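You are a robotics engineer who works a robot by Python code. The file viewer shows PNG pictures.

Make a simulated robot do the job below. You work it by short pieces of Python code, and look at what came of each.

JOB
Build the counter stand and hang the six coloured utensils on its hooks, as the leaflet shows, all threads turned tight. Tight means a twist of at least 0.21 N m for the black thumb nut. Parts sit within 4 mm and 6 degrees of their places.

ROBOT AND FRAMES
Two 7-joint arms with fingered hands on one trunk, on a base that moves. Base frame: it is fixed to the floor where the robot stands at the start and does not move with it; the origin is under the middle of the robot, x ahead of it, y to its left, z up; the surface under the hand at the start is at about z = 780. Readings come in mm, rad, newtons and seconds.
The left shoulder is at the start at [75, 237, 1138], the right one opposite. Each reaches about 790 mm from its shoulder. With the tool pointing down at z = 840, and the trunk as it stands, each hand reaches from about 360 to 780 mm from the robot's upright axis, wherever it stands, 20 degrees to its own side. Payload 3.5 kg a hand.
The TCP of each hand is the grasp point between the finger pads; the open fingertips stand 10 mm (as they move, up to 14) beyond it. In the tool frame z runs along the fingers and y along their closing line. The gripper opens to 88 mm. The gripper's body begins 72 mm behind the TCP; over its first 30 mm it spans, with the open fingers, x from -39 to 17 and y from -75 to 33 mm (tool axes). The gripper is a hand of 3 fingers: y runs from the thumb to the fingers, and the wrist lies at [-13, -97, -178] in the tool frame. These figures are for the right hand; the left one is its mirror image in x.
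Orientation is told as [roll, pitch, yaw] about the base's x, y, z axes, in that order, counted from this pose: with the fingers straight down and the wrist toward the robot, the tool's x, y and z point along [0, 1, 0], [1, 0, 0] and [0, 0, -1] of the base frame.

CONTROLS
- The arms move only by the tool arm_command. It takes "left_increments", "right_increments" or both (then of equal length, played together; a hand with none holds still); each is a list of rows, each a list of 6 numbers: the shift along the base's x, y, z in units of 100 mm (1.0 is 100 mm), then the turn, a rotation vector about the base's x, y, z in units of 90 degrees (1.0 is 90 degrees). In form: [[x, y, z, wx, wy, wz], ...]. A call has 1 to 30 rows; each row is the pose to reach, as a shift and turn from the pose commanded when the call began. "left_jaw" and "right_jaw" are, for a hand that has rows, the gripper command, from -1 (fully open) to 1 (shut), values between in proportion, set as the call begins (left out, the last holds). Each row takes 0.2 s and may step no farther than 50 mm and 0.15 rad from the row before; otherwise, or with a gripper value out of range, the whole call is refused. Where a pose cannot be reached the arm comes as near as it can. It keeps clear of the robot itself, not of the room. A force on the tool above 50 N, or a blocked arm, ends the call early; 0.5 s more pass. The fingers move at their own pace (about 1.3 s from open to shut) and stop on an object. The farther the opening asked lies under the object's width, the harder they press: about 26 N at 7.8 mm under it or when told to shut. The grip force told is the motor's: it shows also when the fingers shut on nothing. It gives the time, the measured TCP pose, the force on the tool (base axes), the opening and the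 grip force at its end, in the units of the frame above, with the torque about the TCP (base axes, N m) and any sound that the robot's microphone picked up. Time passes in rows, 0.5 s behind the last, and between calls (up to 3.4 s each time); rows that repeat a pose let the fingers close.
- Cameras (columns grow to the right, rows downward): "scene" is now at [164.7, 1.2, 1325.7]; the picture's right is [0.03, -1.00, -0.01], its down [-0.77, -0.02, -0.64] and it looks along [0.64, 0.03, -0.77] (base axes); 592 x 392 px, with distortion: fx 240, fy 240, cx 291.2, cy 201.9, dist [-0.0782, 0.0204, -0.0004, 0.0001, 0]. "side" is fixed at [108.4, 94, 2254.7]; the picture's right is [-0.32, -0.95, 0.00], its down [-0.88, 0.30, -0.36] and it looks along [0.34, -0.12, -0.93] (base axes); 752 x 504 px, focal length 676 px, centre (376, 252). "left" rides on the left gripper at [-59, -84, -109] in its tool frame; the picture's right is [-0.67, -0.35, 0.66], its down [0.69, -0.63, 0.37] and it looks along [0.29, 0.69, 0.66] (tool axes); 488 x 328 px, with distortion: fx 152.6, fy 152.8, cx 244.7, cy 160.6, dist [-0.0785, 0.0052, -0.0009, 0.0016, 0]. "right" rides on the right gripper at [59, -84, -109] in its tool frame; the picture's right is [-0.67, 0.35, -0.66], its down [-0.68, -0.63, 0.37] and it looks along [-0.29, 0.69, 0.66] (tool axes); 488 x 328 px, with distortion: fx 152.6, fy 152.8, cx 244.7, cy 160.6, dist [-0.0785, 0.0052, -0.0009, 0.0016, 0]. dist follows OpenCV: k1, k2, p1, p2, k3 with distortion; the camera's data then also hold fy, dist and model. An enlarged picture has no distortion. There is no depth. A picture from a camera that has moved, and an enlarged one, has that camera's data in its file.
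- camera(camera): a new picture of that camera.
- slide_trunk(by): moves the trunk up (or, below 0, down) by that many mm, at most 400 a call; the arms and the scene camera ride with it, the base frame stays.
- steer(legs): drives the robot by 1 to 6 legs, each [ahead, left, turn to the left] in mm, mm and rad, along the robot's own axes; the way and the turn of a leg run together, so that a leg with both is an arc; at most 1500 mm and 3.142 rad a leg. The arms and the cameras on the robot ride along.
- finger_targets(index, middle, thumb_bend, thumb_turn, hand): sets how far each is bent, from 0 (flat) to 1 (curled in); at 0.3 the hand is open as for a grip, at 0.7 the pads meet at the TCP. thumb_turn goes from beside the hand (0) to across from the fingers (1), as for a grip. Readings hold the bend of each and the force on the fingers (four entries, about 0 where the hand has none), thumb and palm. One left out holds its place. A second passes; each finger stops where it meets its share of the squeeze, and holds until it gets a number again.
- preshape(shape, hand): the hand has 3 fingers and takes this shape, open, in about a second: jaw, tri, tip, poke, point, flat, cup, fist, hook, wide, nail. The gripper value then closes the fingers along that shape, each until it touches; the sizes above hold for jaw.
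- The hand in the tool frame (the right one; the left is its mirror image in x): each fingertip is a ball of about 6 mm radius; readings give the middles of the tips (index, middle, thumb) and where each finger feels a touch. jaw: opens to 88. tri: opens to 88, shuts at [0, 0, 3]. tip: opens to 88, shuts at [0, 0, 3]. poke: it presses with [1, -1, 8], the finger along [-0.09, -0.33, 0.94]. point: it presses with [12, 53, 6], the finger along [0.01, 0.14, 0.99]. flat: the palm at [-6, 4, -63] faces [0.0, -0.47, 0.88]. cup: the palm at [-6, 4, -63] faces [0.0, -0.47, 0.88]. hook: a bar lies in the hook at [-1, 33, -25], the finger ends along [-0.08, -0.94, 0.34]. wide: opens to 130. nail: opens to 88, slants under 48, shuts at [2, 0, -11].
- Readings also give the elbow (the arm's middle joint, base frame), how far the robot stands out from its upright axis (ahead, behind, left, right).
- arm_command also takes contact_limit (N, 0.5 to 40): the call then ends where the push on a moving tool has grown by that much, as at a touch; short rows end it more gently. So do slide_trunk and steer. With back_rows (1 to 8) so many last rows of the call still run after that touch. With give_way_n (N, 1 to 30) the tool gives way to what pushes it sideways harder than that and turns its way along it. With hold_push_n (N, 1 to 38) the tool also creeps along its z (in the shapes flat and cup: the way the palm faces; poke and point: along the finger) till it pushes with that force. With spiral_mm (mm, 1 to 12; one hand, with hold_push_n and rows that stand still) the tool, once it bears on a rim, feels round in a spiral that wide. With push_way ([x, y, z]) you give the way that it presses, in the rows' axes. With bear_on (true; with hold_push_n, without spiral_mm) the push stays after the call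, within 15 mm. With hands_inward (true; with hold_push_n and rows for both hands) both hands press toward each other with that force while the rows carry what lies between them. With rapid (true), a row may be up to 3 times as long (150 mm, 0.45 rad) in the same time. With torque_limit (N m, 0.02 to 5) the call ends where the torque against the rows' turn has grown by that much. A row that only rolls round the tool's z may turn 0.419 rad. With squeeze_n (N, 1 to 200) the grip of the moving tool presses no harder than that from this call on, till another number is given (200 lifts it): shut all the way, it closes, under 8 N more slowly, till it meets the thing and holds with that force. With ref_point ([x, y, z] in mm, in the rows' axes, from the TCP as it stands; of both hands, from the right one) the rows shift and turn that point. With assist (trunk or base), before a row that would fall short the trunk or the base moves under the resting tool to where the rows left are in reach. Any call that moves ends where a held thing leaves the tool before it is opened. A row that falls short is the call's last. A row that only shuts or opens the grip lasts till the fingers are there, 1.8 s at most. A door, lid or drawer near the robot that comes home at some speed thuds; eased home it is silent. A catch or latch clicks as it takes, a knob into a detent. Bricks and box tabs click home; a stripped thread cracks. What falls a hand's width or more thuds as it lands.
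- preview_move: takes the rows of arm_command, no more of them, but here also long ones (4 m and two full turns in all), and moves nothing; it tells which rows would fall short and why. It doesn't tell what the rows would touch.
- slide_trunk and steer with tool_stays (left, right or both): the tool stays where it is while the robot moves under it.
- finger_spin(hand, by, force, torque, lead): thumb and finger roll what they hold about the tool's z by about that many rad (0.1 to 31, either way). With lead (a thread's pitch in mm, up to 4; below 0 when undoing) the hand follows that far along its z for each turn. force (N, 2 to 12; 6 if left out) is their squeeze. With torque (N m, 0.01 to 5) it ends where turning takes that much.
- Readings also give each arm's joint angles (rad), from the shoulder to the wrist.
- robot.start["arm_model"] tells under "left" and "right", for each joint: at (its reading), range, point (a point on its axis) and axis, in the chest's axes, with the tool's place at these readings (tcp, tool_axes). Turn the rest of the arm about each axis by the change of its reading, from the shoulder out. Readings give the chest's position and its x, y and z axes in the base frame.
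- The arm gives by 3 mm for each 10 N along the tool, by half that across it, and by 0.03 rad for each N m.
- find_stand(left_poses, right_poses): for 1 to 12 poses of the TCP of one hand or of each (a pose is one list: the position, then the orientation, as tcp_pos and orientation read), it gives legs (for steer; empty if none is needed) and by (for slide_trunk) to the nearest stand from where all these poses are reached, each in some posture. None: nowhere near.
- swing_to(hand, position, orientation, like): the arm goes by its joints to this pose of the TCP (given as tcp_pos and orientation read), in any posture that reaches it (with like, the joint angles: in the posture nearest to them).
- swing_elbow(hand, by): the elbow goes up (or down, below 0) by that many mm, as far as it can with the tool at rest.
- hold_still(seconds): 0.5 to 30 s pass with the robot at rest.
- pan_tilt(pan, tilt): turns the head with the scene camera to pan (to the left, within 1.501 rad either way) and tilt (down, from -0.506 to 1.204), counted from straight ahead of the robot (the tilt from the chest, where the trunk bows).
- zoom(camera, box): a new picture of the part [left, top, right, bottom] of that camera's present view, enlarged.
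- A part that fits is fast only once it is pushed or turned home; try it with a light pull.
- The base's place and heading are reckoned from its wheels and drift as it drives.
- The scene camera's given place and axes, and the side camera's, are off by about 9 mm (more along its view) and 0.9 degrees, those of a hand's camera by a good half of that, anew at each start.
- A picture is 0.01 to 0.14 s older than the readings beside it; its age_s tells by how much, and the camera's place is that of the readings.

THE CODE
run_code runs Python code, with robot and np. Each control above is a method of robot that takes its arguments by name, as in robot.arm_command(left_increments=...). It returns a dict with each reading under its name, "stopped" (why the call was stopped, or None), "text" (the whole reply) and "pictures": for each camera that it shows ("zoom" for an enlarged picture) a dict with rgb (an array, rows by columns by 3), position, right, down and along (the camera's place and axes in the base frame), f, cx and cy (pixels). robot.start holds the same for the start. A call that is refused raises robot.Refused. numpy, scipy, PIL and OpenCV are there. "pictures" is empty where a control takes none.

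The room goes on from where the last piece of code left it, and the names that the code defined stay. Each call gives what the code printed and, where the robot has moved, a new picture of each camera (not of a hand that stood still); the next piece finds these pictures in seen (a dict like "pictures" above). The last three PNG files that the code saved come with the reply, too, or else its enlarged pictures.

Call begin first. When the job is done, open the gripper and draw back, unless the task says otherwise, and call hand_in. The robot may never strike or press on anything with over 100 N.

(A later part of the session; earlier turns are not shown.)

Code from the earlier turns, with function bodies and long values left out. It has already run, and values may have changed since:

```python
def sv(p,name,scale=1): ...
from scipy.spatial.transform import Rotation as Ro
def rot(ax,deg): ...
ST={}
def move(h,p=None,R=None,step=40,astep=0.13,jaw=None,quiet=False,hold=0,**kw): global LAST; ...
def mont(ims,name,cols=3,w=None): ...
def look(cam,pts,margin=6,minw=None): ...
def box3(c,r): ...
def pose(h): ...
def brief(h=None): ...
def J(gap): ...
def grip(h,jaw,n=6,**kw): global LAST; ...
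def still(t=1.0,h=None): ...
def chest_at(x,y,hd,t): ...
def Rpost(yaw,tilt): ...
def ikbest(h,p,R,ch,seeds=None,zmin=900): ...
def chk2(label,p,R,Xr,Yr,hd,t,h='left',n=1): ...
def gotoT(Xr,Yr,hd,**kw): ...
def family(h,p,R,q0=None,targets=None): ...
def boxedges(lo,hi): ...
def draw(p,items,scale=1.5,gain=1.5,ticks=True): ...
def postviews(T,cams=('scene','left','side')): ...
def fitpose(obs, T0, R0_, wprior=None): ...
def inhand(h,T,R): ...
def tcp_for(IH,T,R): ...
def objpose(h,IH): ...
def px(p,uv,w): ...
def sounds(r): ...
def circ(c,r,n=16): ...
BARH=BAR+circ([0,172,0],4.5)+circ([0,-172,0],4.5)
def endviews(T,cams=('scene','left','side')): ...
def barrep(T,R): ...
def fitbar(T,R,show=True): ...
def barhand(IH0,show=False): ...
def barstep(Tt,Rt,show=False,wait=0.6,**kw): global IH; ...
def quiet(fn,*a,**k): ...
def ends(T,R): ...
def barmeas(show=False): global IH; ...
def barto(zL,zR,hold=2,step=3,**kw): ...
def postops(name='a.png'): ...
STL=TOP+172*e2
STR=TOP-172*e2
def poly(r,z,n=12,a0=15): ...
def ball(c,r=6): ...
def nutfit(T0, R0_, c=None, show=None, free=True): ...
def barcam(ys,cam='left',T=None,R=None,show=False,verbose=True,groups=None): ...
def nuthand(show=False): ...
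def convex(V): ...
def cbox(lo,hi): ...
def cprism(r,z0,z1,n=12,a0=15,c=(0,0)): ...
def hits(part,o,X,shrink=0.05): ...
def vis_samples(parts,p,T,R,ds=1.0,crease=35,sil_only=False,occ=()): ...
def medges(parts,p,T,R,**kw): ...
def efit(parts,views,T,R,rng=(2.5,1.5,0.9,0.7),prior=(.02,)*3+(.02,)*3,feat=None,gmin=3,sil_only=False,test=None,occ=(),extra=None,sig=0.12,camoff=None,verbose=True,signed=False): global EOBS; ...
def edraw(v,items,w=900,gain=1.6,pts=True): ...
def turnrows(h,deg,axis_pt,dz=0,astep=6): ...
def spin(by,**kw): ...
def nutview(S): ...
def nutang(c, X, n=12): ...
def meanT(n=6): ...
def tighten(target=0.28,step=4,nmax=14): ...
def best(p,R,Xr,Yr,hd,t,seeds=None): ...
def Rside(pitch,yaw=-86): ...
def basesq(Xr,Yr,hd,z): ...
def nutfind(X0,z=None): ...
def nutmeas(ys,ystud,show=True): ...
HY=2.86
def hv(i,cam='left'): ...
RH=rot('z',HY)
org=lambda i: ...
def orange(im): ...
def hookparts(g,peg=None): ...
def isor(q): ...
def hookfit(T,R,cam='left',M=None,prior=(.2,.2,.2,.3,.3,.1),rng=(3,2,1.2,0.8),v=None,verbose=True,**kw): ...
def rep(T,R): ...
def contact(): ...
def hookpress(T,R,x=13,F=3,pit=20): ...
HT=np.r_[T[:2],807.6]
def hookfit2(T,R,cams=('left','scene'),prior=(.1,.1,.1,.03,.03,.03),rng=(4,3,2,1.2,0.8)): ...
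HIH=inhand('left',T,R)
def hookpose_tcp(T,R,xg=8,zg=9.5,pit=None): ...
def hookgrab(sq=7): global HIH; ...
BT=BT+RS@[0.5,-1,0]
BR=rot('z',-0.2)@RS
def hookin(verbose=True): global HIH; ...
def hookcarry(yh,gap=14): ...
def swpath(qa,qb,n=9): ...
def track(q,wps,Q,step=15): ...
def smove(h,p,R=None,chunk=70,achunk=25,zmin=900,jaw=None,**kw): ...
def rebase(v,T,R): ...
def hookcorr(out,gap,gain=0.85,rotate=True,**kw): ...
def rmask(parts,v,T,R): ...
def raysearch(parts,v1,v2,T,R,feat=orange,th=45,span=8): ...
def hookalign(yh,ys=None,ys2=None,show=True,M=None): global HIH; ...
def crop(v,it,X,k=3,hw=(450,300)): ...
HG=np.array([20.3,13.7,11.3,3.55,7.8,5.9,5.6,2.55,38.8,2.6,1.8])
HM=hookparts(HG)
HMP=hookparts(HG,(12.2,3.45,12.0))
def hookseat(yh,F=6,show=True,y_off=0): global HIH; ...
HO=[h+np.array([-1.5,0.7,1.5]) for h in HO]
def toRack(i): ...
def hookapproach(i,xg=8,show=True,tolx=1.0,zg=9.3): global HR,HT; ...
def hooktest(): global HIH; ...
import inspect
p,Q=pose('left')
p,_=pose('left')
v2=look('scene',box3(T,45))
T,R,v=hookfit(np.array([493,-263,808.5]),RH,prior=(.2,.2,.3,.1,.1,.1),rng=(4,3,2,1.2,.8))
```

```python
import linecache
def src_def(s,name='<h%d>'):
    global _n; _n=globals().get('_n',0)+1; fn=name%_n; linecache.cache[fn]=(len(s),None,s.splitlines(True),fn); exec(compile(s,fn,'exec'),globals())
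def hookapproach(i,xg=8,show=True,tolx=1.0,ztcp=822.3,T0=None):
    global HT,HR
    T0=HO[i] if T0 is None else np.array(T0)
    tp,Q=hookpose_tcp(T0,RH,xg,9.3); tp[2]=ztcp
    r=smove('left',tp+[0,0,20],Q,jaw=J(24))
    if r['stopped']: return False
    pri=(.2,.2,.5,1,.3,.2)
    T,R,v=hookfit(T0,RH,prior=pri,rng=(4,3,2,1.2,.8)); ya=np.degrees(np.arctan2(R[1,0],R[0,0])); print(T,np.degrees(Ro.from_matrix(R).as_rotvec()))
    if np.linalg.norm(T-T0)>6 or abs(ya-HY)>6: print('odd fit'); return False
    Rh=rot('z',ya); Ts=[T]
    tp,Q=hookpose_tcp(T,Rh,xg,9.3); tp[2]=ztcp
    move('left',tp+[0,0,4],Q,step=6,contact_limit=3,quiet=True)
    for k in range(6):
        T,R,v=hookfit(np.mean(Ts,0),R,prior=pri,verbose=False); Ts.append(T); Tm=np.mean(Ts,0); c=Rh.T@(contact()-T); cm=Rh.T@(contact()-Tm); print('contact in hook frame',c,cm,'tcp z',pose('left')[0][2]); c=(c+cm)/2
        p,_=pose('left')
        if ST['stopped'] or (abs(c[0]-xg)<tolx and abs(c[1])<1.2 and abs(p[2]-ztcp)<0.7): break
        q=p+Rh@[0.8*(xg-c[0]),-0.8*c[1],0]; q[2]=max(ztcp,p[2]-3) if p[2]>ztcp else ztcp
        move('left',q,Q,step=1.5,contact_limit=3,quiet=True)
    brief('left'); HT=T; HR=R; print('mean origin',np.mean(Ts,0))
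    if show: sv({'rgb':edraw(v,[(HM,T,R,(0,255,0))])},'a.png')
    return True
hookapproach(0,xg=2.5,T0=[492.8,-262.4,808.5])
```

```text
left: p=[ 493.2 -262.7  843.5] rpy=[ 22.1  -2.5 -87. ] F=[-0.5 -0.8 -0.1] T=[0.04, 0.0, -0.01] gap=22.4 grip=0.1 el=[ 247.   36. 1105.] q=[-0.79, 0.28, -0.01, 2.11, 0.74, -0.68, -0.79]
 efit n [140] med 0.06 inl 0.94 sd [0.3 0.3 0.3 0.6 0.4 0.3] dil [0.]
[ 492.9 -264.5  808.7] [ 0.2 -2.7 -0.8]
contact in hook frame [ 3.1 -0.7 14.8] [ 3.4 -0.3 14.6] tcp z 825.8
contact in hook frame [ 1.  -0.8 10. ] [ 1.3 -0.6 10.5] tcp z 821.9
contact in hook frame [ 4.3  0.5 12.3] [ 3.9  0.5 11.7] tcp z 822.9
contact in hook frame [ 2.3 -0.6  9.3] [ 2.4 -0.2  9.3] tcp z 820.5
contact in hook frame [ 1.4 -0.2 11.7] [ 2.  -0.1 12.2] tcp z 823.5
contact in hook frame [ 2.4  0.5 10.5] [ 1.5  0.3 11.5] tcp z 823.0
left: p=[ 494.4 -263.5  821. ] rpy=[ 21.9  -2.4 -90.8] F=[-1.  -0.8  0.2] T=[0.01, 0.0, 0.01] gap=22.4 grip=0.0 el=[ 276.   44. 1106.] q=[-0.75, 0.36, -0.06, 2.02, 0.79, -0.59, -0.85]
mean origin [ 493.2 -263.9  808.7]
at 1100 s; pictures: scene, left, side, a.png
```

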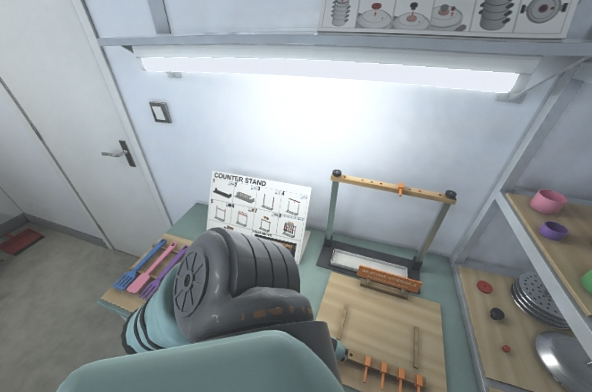

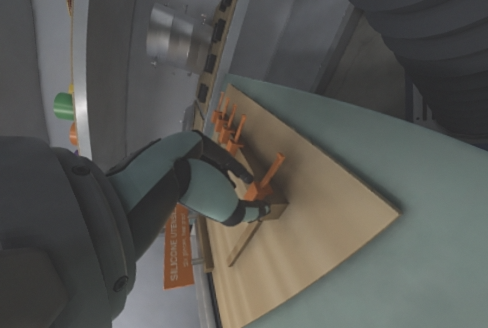

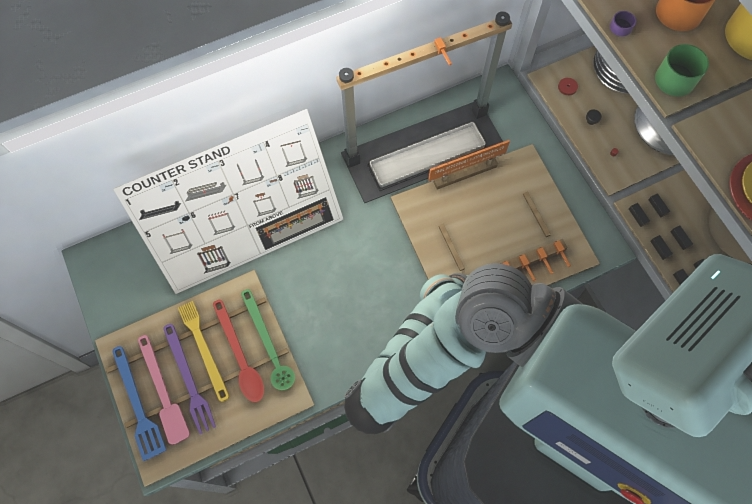

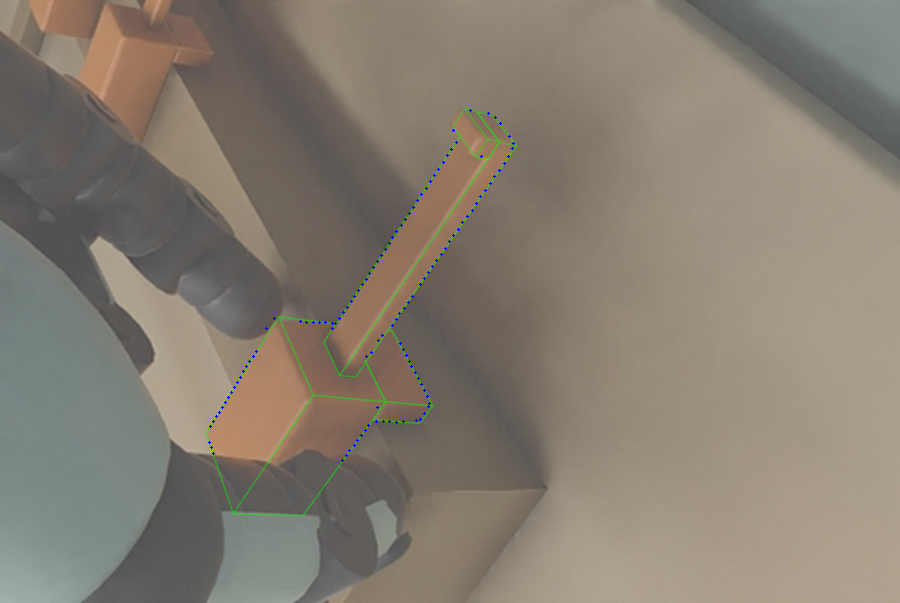

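```python
def settle(tp,Q,tol=(0.9,0.9,0.5),n=8,**kw):
    for k in range(n):
        p,_=pose('left')
        if np.all(np.abs(p-tp)<=tol): return True
        r=move('left',tp,Q,step=2,quiet=True,**kw)
        if r['stopped']: return False
    return False
tp,Q=hookpose_tcp(np.array([493.2,-263.9,808.7]),rot('z',-0.8),2.5,9.3); tp[2]=822.2
print(tp,settle(tp,Q)); brief('left')
T,R,v=hookfit(HT,HR,prior=(.2,.2,.5,1,.3,.2),verbose=False); print(R.T@(contact()-T)); HT=T; HR=R
hookgrab()
```

```text
[ 494.6 -263.8  822.2] False
left: p=[ 495.4 -264.4  823. ] rpy=[ 21.7  -2.6 -91.1] F=[ 0.1  0.7 -0.7] T=[-0.01, 0.0, 0.02] gap=22.4 grip=0.1 el=[ 281.   44. 1105.] q=[-0.74, 0.38, -0.06, 2.02, 0.8, -0.59, -0.85]
[ 3.2 -0.5 12.4]
left: p=[ 495.7 -264.4  822.6] rpy=[ 21.7  -2.6 -91.1] F=[-0.3  0.9  0.4] T=[0.01, 0.01, 0.01] gap=9.9 grip=6.7 el=[ 279.   43. 1107.] q=[-0.74, 0.38, -0.06, 2.02, 0.8, -0.59, -0.85]
   tips [[-0.1, 11.2, 2.9], [6.9, -2.0, -48.9], [-0.4, -11.4, 3.9]] ff [6.3, 0.0, 0.0, 0.1, 7.2, 0.1] [('left_touch', [[-0.9, 7.2, 2.2], None, [0.0, -6.8, 3.5]])]
 efit n [112] med 0.06 inl 0.95 sd [0.3 0.4 0.3 0.8 0.4 0.4] dil [0.]
[ 493.3 -265.1  808.5] [ 0.7 -2.2  1.8]
 tips in hook frame [[3.3, -10.6, 11.9], [4.5, 11.9, 9.5]] touch [[2.5, -6.5, 12.0], [4.5, 7.3, 10.3]] F [-0.3, 0.9, 0.4] grip 6.7
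left: p=[ 495.4 -265.5  827.6] rpy=[ 21.7  -2.6 -91.1] F=[ 0.7  1.  -0.5] T=[0.02, -0.02, 0.04] gap=9.9 grip=7.1 el=[ 273.   42. 1104.] q=[-0.75, 0.36, -0.04, 2.04, 0.82, -0.62, -0.86]
 efit n [114] med 0.08 inl 0.91 sd [0.4 0.4 0.4 1.  0.5 0.5] dil [0.]
[ 493.1 -265.7  815.6] [ 0.2 -2.5  2.1]
 tips in hook frame [[3.1, -11.2, 9.7], [4.4, 11.3, 7.5]] touch [[3.9, -7.3, 9.1], [4.3, 7.6, 8.5]] F [0.7, 1.0, -0.5] grip 7.1
at 1108 s; pictures: scene, left, side, a.png
```

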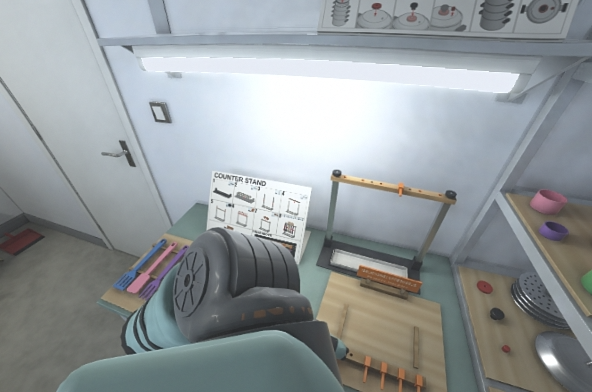

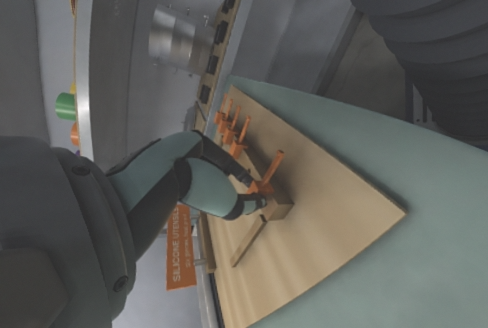

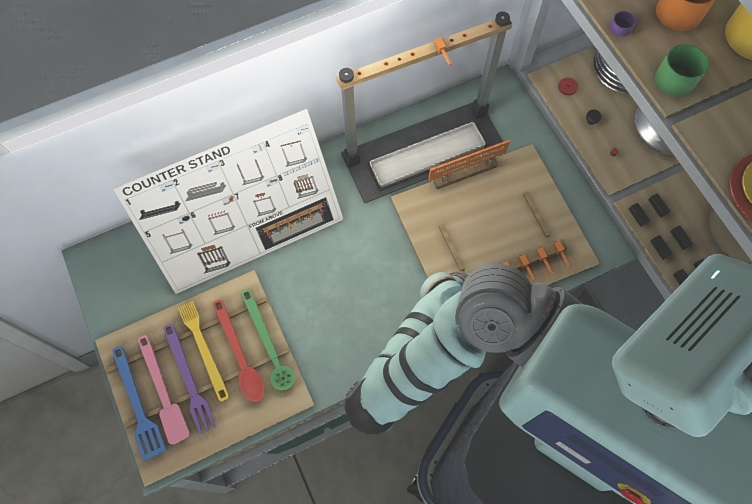

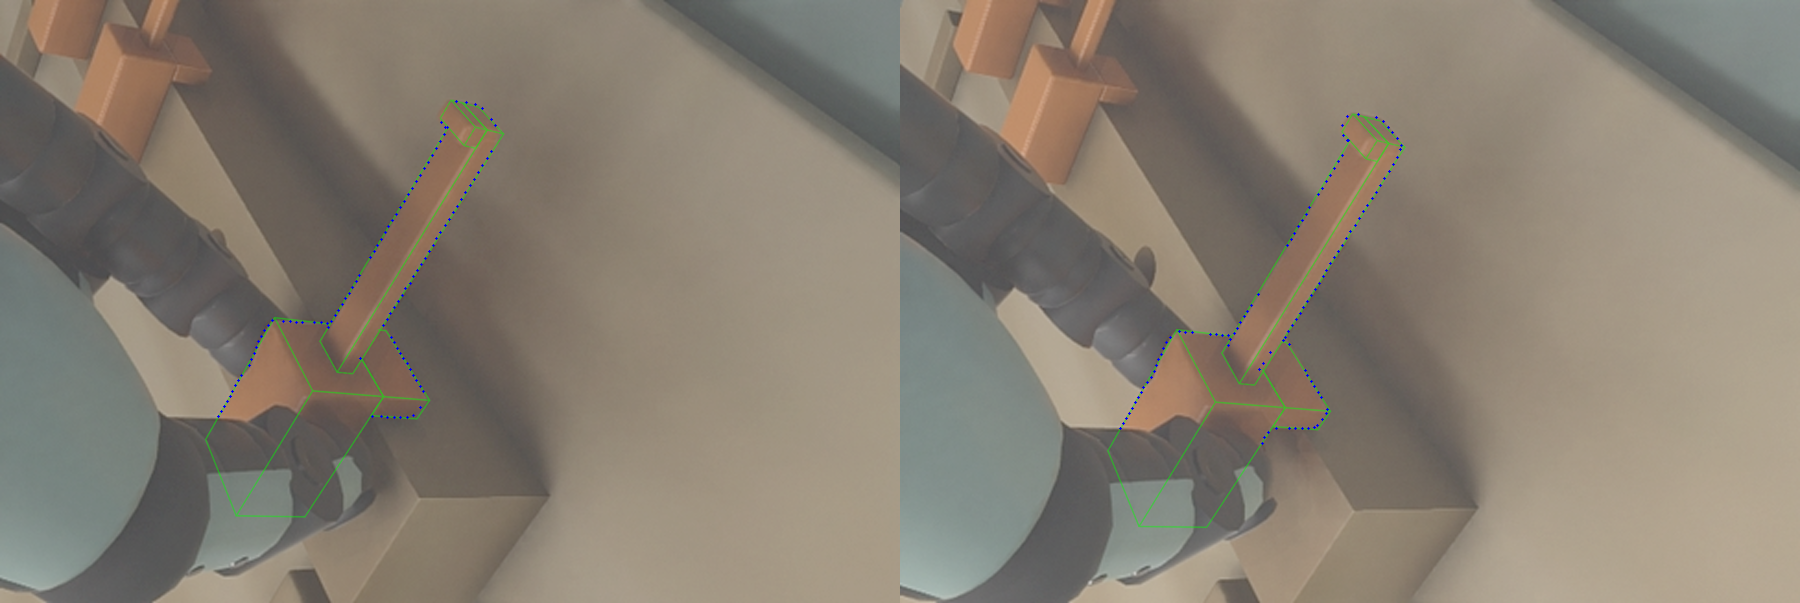

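```python
hooktest()
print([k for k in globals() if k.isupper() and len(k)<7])
print(BR.T@(STL-BT),BR.T@(STR-BT))
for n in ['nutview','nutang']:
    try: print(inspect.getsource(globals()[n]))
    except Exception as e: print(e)
print(HG)
```

```text
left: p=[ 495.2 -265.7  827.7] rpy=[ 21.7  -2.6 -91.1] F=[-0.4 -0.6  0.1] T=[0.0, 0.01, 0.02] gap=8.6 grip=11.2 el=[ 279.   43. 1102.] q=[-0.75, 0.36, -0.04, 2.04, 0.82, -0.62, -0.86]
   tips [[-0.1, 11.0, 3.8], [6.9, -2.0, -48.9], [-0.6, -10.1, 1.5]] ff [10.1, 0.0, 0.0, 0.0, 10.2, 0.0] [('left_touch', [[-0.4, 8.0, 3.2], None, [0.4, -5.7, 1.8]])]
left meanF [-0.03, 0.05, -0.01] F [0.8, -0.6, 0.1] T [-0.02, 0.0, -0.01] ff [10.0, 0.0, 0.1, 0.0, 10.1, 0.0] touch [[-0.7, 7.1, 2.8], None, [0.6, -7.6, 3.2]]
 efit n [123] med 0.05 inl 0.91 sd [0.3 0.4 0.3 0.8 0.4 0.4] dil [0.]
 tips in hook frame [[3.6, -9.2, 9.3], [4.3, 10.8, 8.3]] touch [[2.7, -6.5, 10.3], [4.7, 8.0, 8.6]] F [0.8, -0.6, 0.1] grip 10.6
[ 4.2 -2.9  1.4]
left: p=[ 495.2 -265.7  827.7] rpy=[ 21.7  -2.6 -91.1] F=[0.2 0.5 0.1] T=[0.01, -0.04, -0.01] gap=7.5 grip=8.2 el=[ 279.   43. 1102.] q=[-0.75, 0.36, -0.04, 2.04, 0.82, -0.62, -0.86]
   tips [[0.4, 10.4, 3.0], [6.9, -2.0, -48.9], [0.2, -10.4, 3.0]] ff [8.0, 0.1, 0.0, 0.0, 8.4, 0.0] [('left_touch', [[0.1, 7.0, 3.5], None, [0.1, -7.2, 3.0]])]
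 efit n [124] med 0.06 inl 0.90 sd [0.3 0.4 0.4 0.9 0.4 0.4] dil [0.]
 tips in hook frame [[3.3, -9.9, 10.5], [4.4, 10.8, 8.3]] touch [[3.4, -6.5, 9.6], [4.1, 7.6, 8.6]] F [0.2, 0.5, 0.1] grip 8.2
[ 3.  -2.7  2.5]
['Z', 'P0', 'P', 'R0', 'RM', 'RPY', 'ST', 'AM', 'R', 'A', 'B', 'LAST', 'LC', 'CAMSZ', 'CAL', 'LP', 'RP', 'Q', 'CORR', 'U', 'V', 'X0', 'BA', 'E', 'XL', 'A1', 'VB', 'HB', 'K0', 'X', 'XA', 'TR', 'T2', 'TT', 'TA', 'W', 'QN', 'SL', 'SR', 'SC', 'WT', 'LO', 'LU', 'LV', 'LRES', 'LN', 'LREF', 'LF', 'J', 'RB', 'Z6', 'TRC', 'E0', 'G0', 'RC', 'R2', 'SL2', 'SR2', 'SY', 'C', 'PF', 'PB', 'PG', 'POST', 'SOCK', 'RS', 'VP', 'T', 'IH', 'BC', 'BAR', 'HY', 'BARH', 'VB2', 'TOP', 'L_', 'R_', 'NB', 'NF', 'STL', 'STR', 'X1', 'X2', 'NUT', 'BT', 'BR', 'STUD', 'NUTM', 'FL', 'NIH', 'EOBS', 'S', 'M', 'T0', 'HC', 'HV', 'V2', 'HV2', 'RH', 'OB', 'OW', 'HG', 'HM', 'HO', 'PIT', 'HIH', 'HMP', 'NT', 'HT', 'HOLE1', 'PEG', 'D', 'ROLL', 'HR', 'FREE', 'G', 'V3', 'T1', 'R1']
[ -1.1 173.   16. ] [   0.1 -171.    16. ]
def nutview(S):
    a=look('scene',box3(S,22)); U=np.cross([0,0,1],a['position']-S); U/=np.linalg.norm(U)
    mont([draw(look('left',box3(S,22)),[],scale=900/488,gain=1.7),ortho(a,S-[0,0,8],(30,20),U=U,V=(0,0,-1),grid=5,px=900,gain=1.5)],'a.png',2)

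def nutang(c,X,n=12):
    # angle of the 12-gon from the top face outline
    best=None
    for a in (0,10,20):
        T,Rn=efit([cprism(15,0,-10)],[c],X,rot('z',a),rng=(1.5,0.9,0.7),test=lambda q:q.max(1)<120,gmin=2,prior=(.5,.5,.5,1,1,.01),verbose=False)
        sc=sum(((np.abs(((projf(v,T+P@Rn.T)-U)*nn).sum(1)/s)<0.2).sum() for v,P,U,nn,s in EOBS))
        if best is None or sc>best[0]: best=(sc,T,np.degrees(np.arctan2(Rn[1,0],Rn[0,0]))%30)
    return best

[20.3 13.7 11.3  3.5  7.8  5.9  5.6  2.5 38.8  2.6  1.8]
at 1112 s; pictures: scene, side, b.png
```

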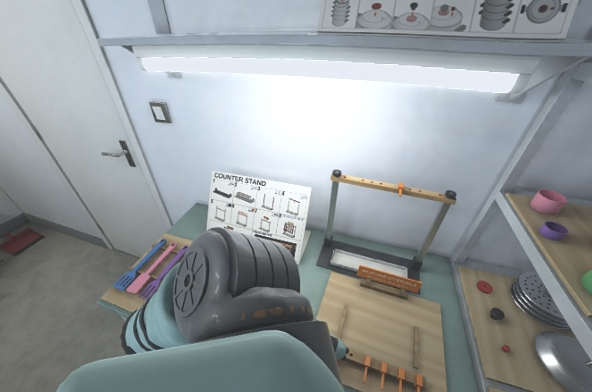

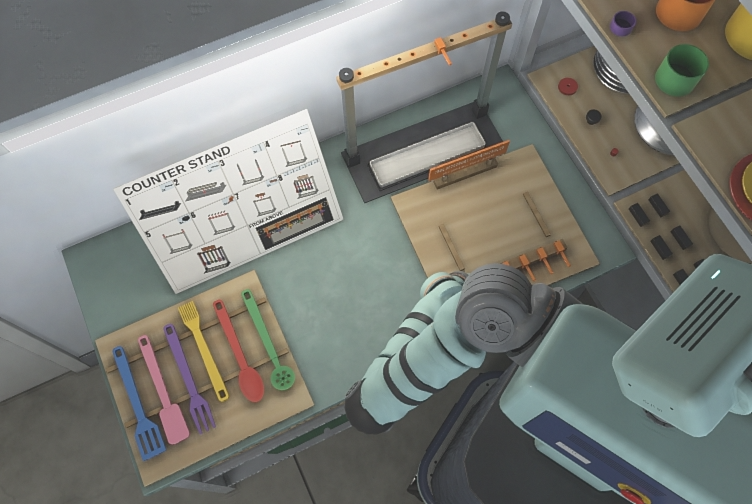

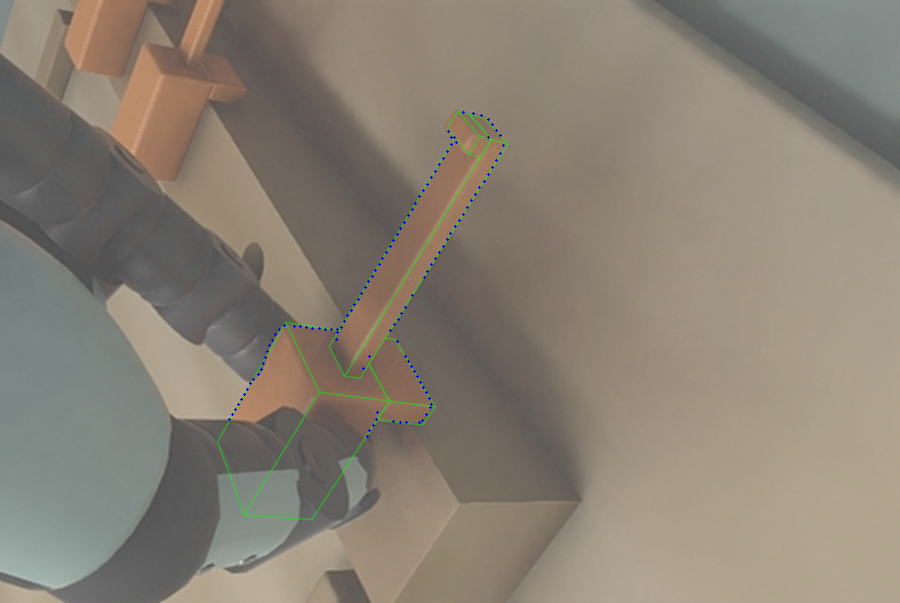

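```python
print(hookcarry(145)); brief('left')
T,R=objpose('left',HIH)
v=look('left',[T+R@[x,y,z] for x in(-48,40) for y in(-120,45) for z in(-45,14)],4)
v2=look('scene',[T+R@[x,y,z] for x in(-48,40) for y in(-70,45) for z in(-45,30)],4)
it=[(HMP,T,R,(0,255,0)),(BARH,BT,BR,(255,0,0))]
mont([edraw(v,it,pts=False),edraw(v2,it,pts=False)],'a.png',2)
```

```text
efit n [125] med 0.08 inl 0.87 sd [0.3 0.4 0.3 0.8 0.4 0.4] dil [0.]
 tips in hook frame [[2.7, -10.3, 12.4], [3.7, 10.4, 10.4]] touch [[2.2, -6.8, 12.5], [3.3, 6.9, 10.6]] F [0.8, 0.6, -0.1] grip 7.7
 efit n [121] med 0.09 inl 0.86 sd [0.3 0.4 0.4 1.  0.4 0.5] dil [0.]
 tips in hook frame [[1.8, -8.2, 11.5], [2.5, 12.6, 11.0]] touch [[1.9, -6.0, 11.8], [3.0, 8.4, 10.8]] F [0.3, -0.1, -0.4] grip 8.1
left: p=[ 882.1 -142.1 1162.7] rpy=[ 18.3  -2.1 -90.7] F=[-0.4 -0.1 -0.6] T=[0.01, -0.02, -0.01] gap=8.8 grip=7.9 el=[ 570.  -12. 1236.] q=[0.0, 1.22, 0.74, 1.11, 2.09, -1.87, -0.78]
True
left: p=[ 882.1 -142.1 1162.7] rpy=[ 18.3  -2.1 -90.7] F=[-0.4 -0.1 -0.6] T=[0.01, -0.02, -0.01] gap=8.8 grip=7.9 el=[ 570.  -12. 1236.] q=[0.0, 1.22, 0.74, 1.11, 2.09, -1.87, -0.78]
at 1127 s; pictures: scene, left, side, a.png
```

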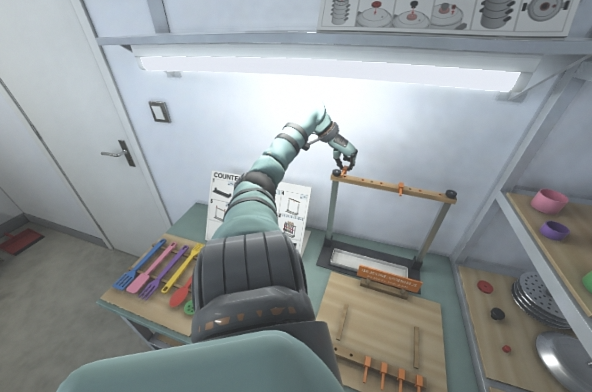

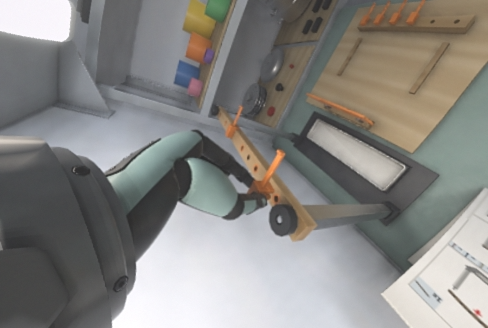

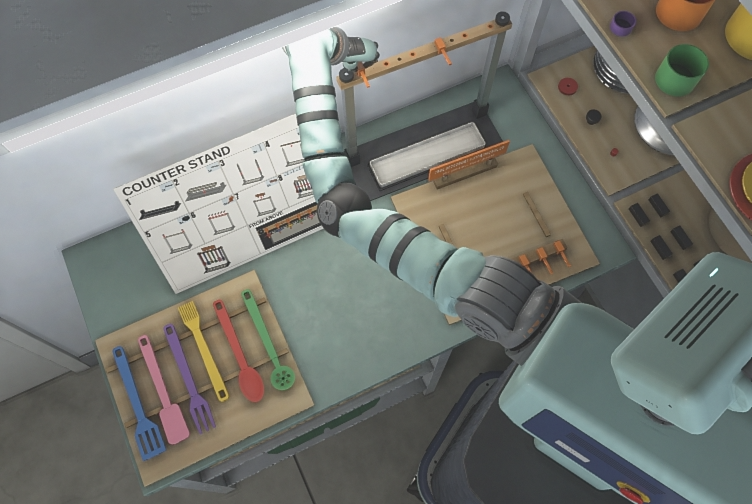

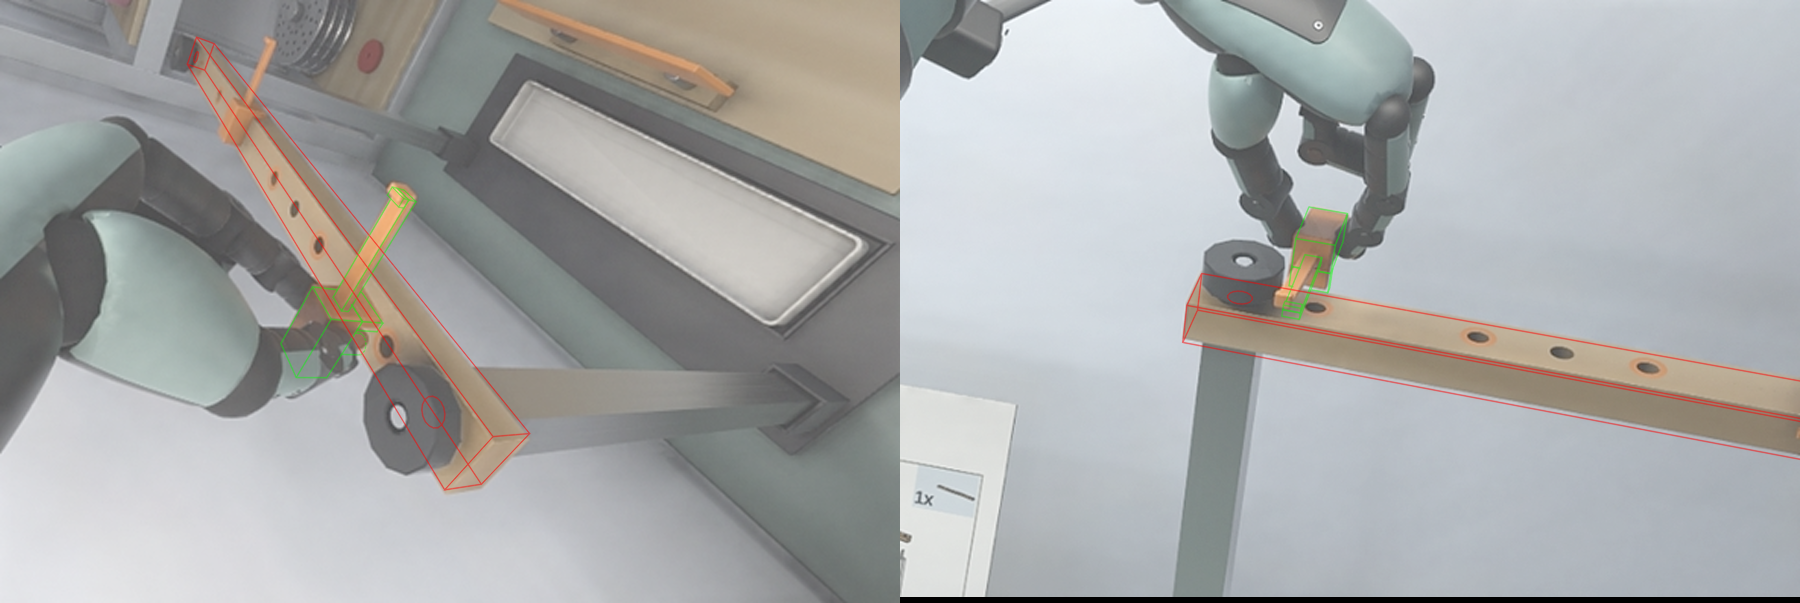

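```python
out=hookalign(145,ys=[145,87,58,29],ys2=[145,87,58,29],show=False)
hookcorr(out,10,gain=1); brief('left')
out=hookalign(145,ys=[145,87,58,29],ys2=[145,87,58,29])
```

```text
efit n [96, 109] med 0.12 inl 0.80 sd [0.1 0.  0.1 0.4 0.2 0.2] dil [-0.2 -0.3]
peg tip - hole [-4.5  1.1 14.6] (hand cam alone [-4.2  1.5 14.7] -1.0 ) hook rot [-0.9  3.1 -3.6] bar [0.5 1.  1.3] [ 1.2 -0.3  0.8] F [-0.4, -0.1, -0.6] grip 7.9
left: p=[ 885.2 -144.7 1158.1] rpy=[ 20.7  -1.4 -87.7] F=[ 0.2 -0.1  0. ] T=[-0.02, 0.0, -0.01] gap=8.8 grip=7.6 el=[ 563.  -11. 1226.] q=[-0.03, 1.18, 0.76, 1.19, 1.99, -1.8, -0.76]
 efit n [113, 120] med 0.10 inl 0.80 sd [0.1 0.  0.  0.3 0.1 0.1] dil [-0.2 -0.2]
peg tip - hole [-1.2  0.6 10.9] (hand cam alone [-0.7  0.9 11. ] -1.0 ) hook rot [ 0.6  0.6 -0.5] bar [1.8 0.5 0.7] [ 3.1 -0.4 -0.5] F [0.2, -0.1, 0.0] grip 7.6
at 1128 s; pictures: scene, left, side, a.png
```

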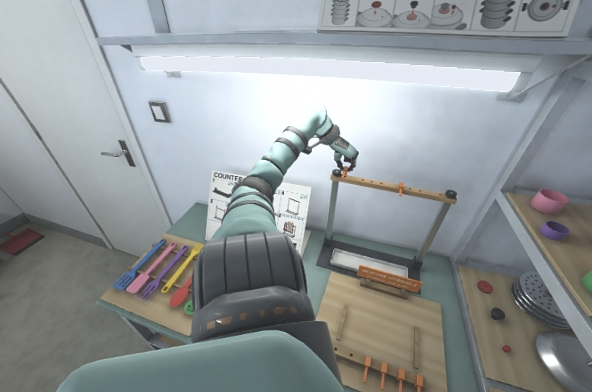

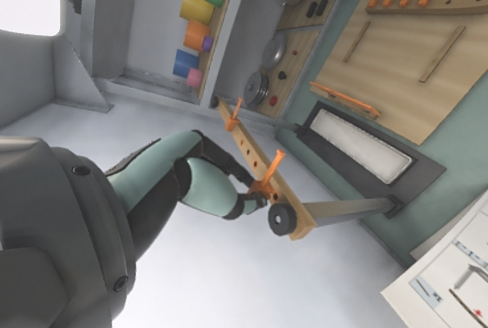

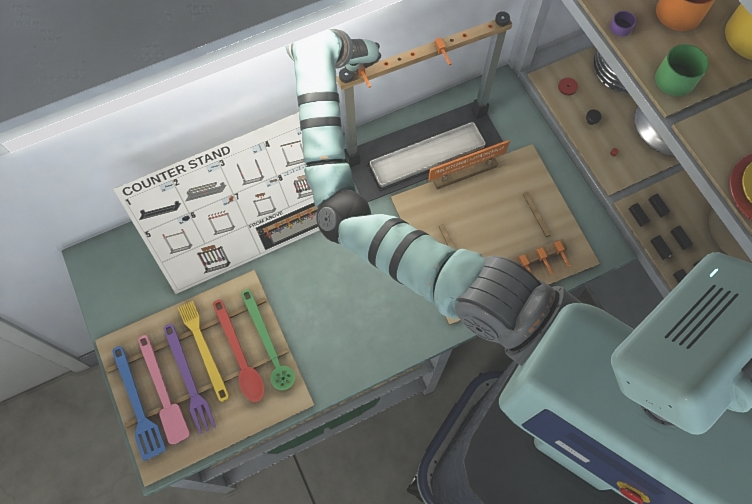

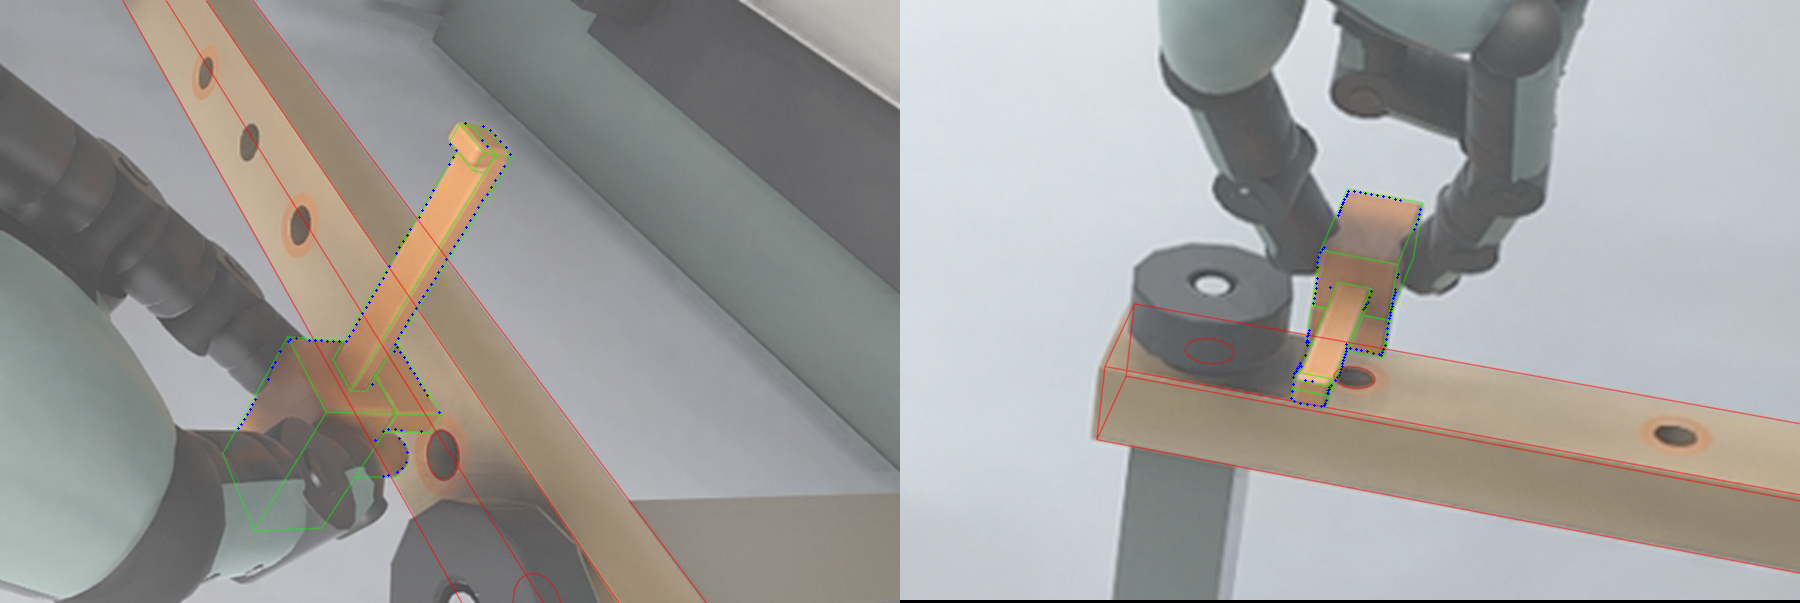

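```python
hookcorr(out,5,gain=1); out=hookalign(145,ys=[87,58,29],ys2=[87,58,29],show=False)
hookcorr(out,2.5); brief('left')
out=hookalign(145,ys=[87,58,29],ys2=[87,58,29])
```

```text
efit n [115, 117] med 0.12 inl 0.76 sd [0.1 0.1 0.1 0.4 0.1 0.1] dil [-0.2 -0.2]
peg tip - hole [ 1.2 -0.7  4.2] (hand cam alone [1.  0.3 5. ] 0.5 ) hook rot [ 0.6  0.3 -0.7] bar [ 1.7  1.2 -0.4] [ 1.2 -0.5  0.7] F [0.8, -0.8, -0.6] grip 7.9
left: p=[ 885.3 -144.3 1149.4] rpy=[ 21.4  -2.2 -86.9] F=[-0.5  0.   0.3] T=[-0.02, 0.0, 0.01] gap=8.8 grip=8.5 el=[ 559.   -7. 1214.] q=[-0.04, 1.15, 0.78, 1.22, 1.96, -1.76, -0.77]
 efit n [122, 117] med 0.11 inl 0.77 sd [0.1 0.  0.  0.4 0.1 0.1] dil [-0.2 -0.1]
peg tip - hole [-0.6  0.5  2.3] (hand cam alone [-0.8  1.5  3. ] 1.0 ) hook rot [0.3 0.1 0.4] bar [1.7 0.9 1.1] [ 1.4 -0.4  0.6] F [-0.5, 0.0, 0.3] grip 8.5
at 1129 s; pictures: scene, left, side, a.png
```

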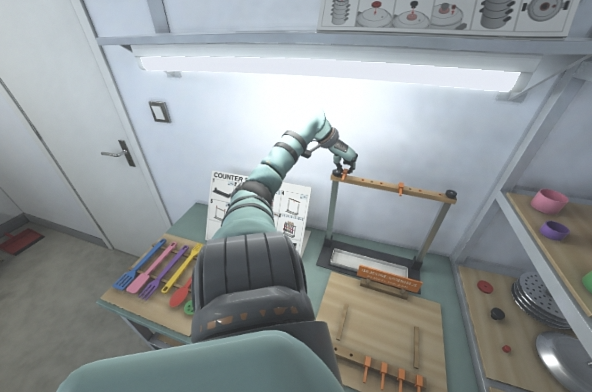

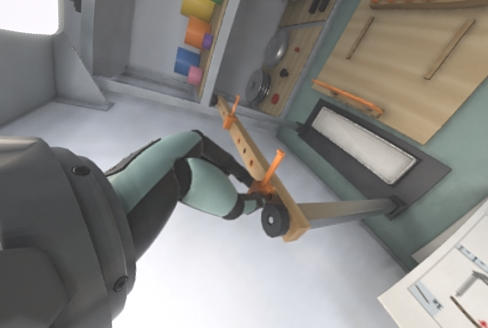

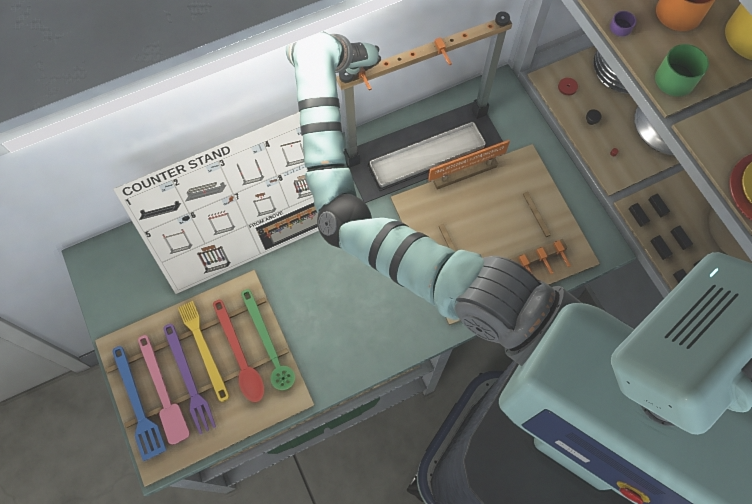

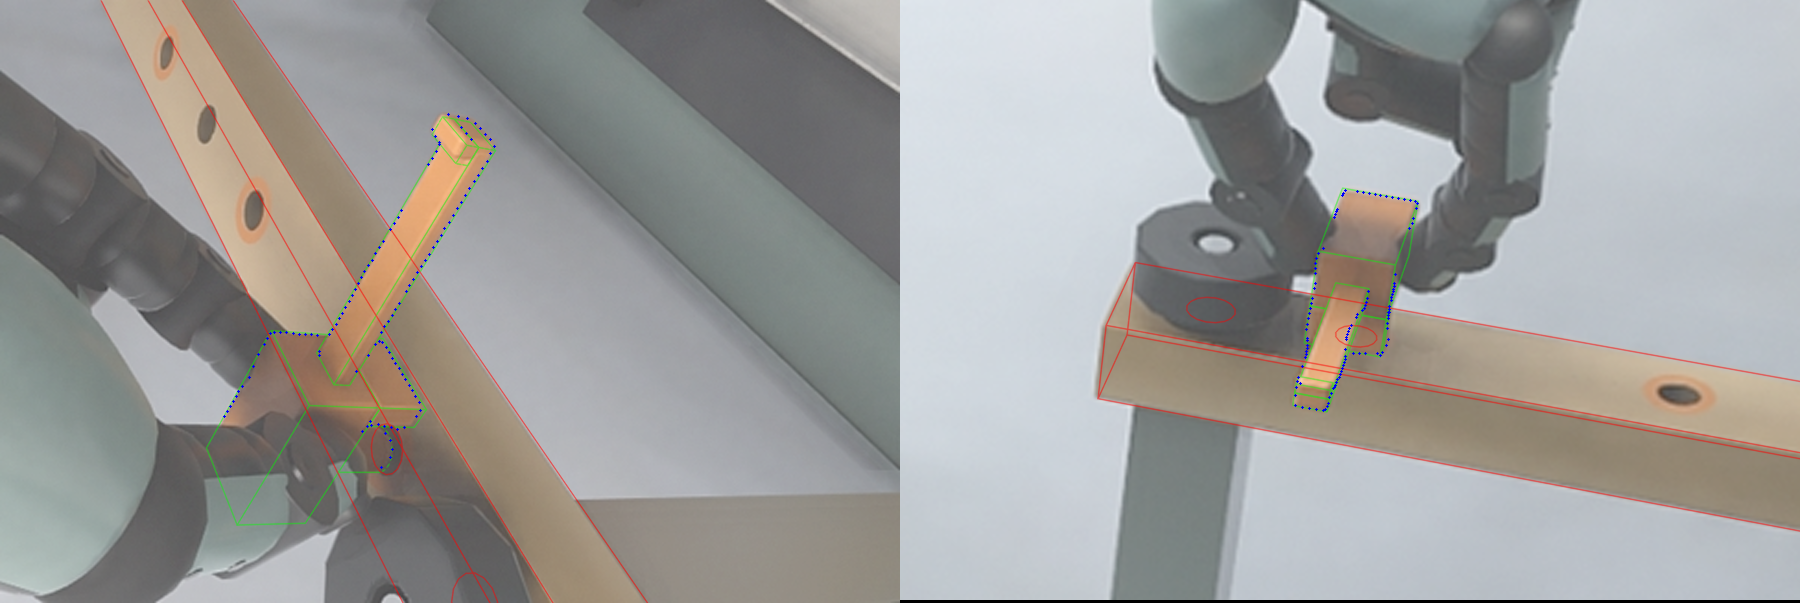

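```python
r=hookcorr(out,-3,gain=0.7,rotate=False,step=1.2,contact_limit=2.5); brief('left'); print(ST['left_finger forces'],ST['left_touch'])
out=hookalign(145,ys=[87,58,29],ys2=[87,58,29])
```

```text
left: p=[ 886.1 -144.5 1145.2] rpy=[ 21.5  -2.2 -86.7] F=[-0.4 -0.7  2.3] T=[0.06, 0.02, 0.02] gap=9.5 grip=8.0 el=[ 559.  -11. 1211.] q=[-0.04, 1.14, 0.77, 1.21, 1.95, -1.76, -0.78]
[8.4, 0.0, 0.1, 0.0, 10.0, 0.0] [[-0.8, 6.5, 2.9], None, [0.2, -8.4, 2.2]]
 efit n [109, 130] med 0.11 inl 0.77 sd [0.1 0.  0.1 0.4 0.1 0.1] dil [-0.2 -0.1]
peg tip - hole [-0.7 -0.4 -1.3] (hand cam alone [-0.9  0.5 -0.4] 0.5 ) hook rot [ 2.  -0.8 -1.3] bar [2.9 0.1 1. ] [ 3.1 -0.3  0.5] F [-0.4, -0.7, 2.3] grip 8.0
at 1131 s; pictures: scene, left, side, a.png
```

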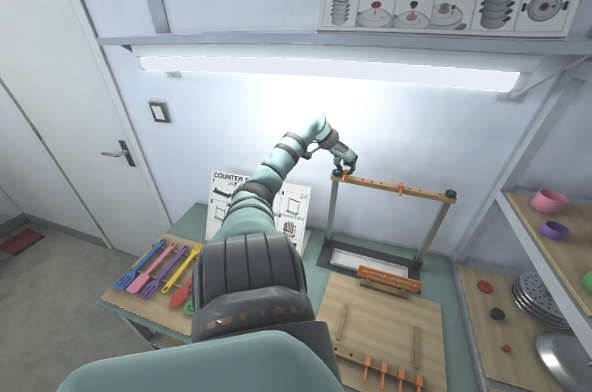

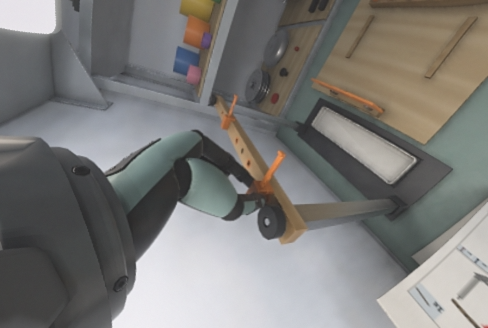

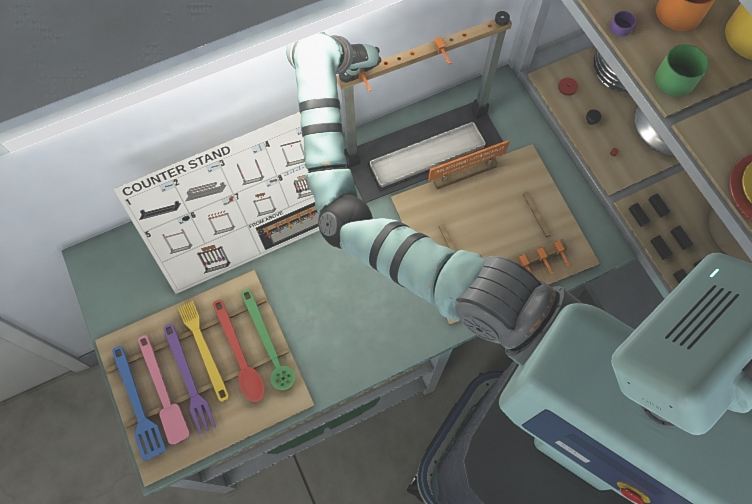

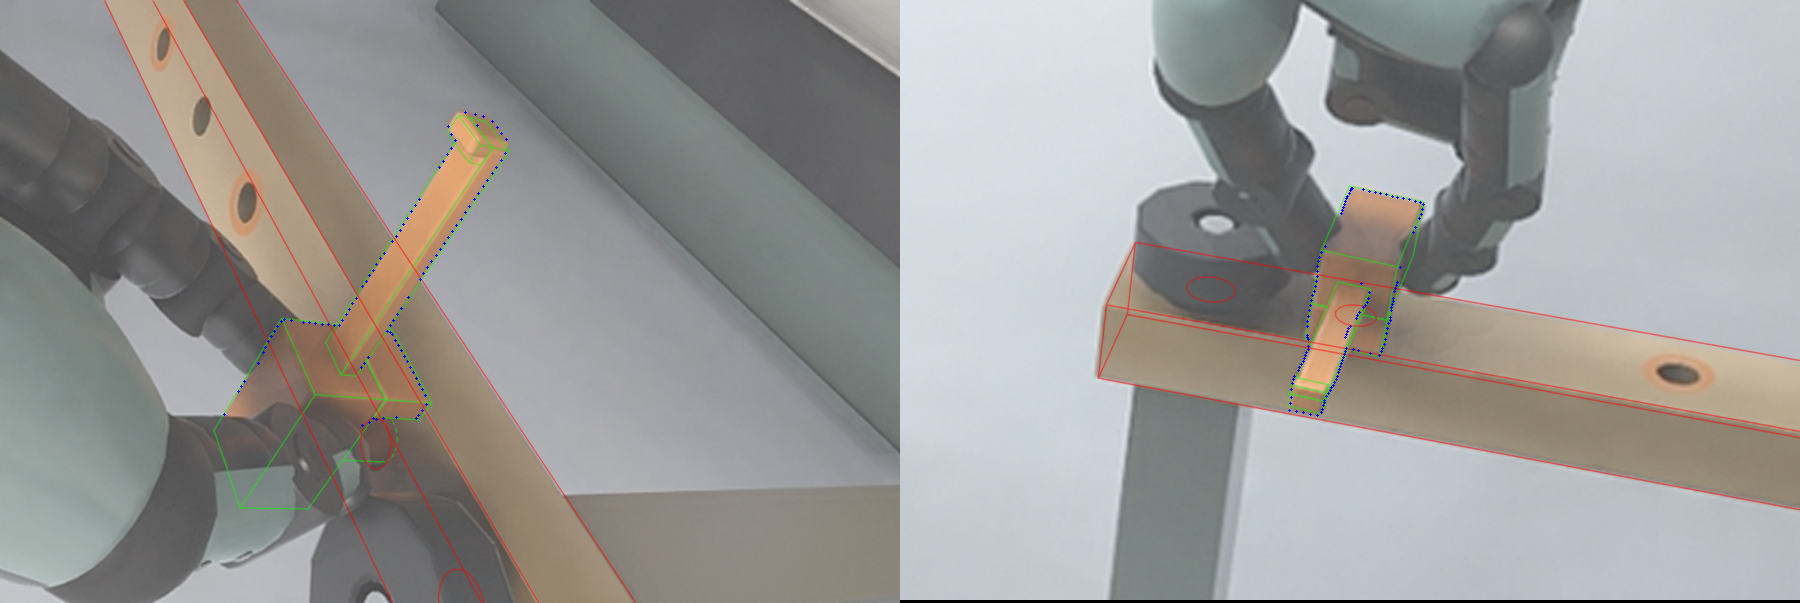

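```python
X=BT+BR@[-6,156,16]
a=look('left',box3(X,20)); b=look('scene',box3(X,20)); c=look('side',box3(X,25))
mont([draw(a,[],scale=800/488,gain=2.2),draw(b,[],scale=800/592,gain=1.8),draw(c,[],scale=800/752,gain=1.8)],'a.png',2)
still(1,'left')
```

```text
left meanF [-0.49, -0.75, 1.66] F [0.1, -0.5, 0.5] T [0.03, -0.06, 0.01] ff [8.4, 0.0, 0.0, 0.1, 10.0, 0.0] touch [[-1.7, 7.5, 3.4], None, [0.4, -8.4, 4.0]]
at 1132 s; pictures: scene, side, a.png
```

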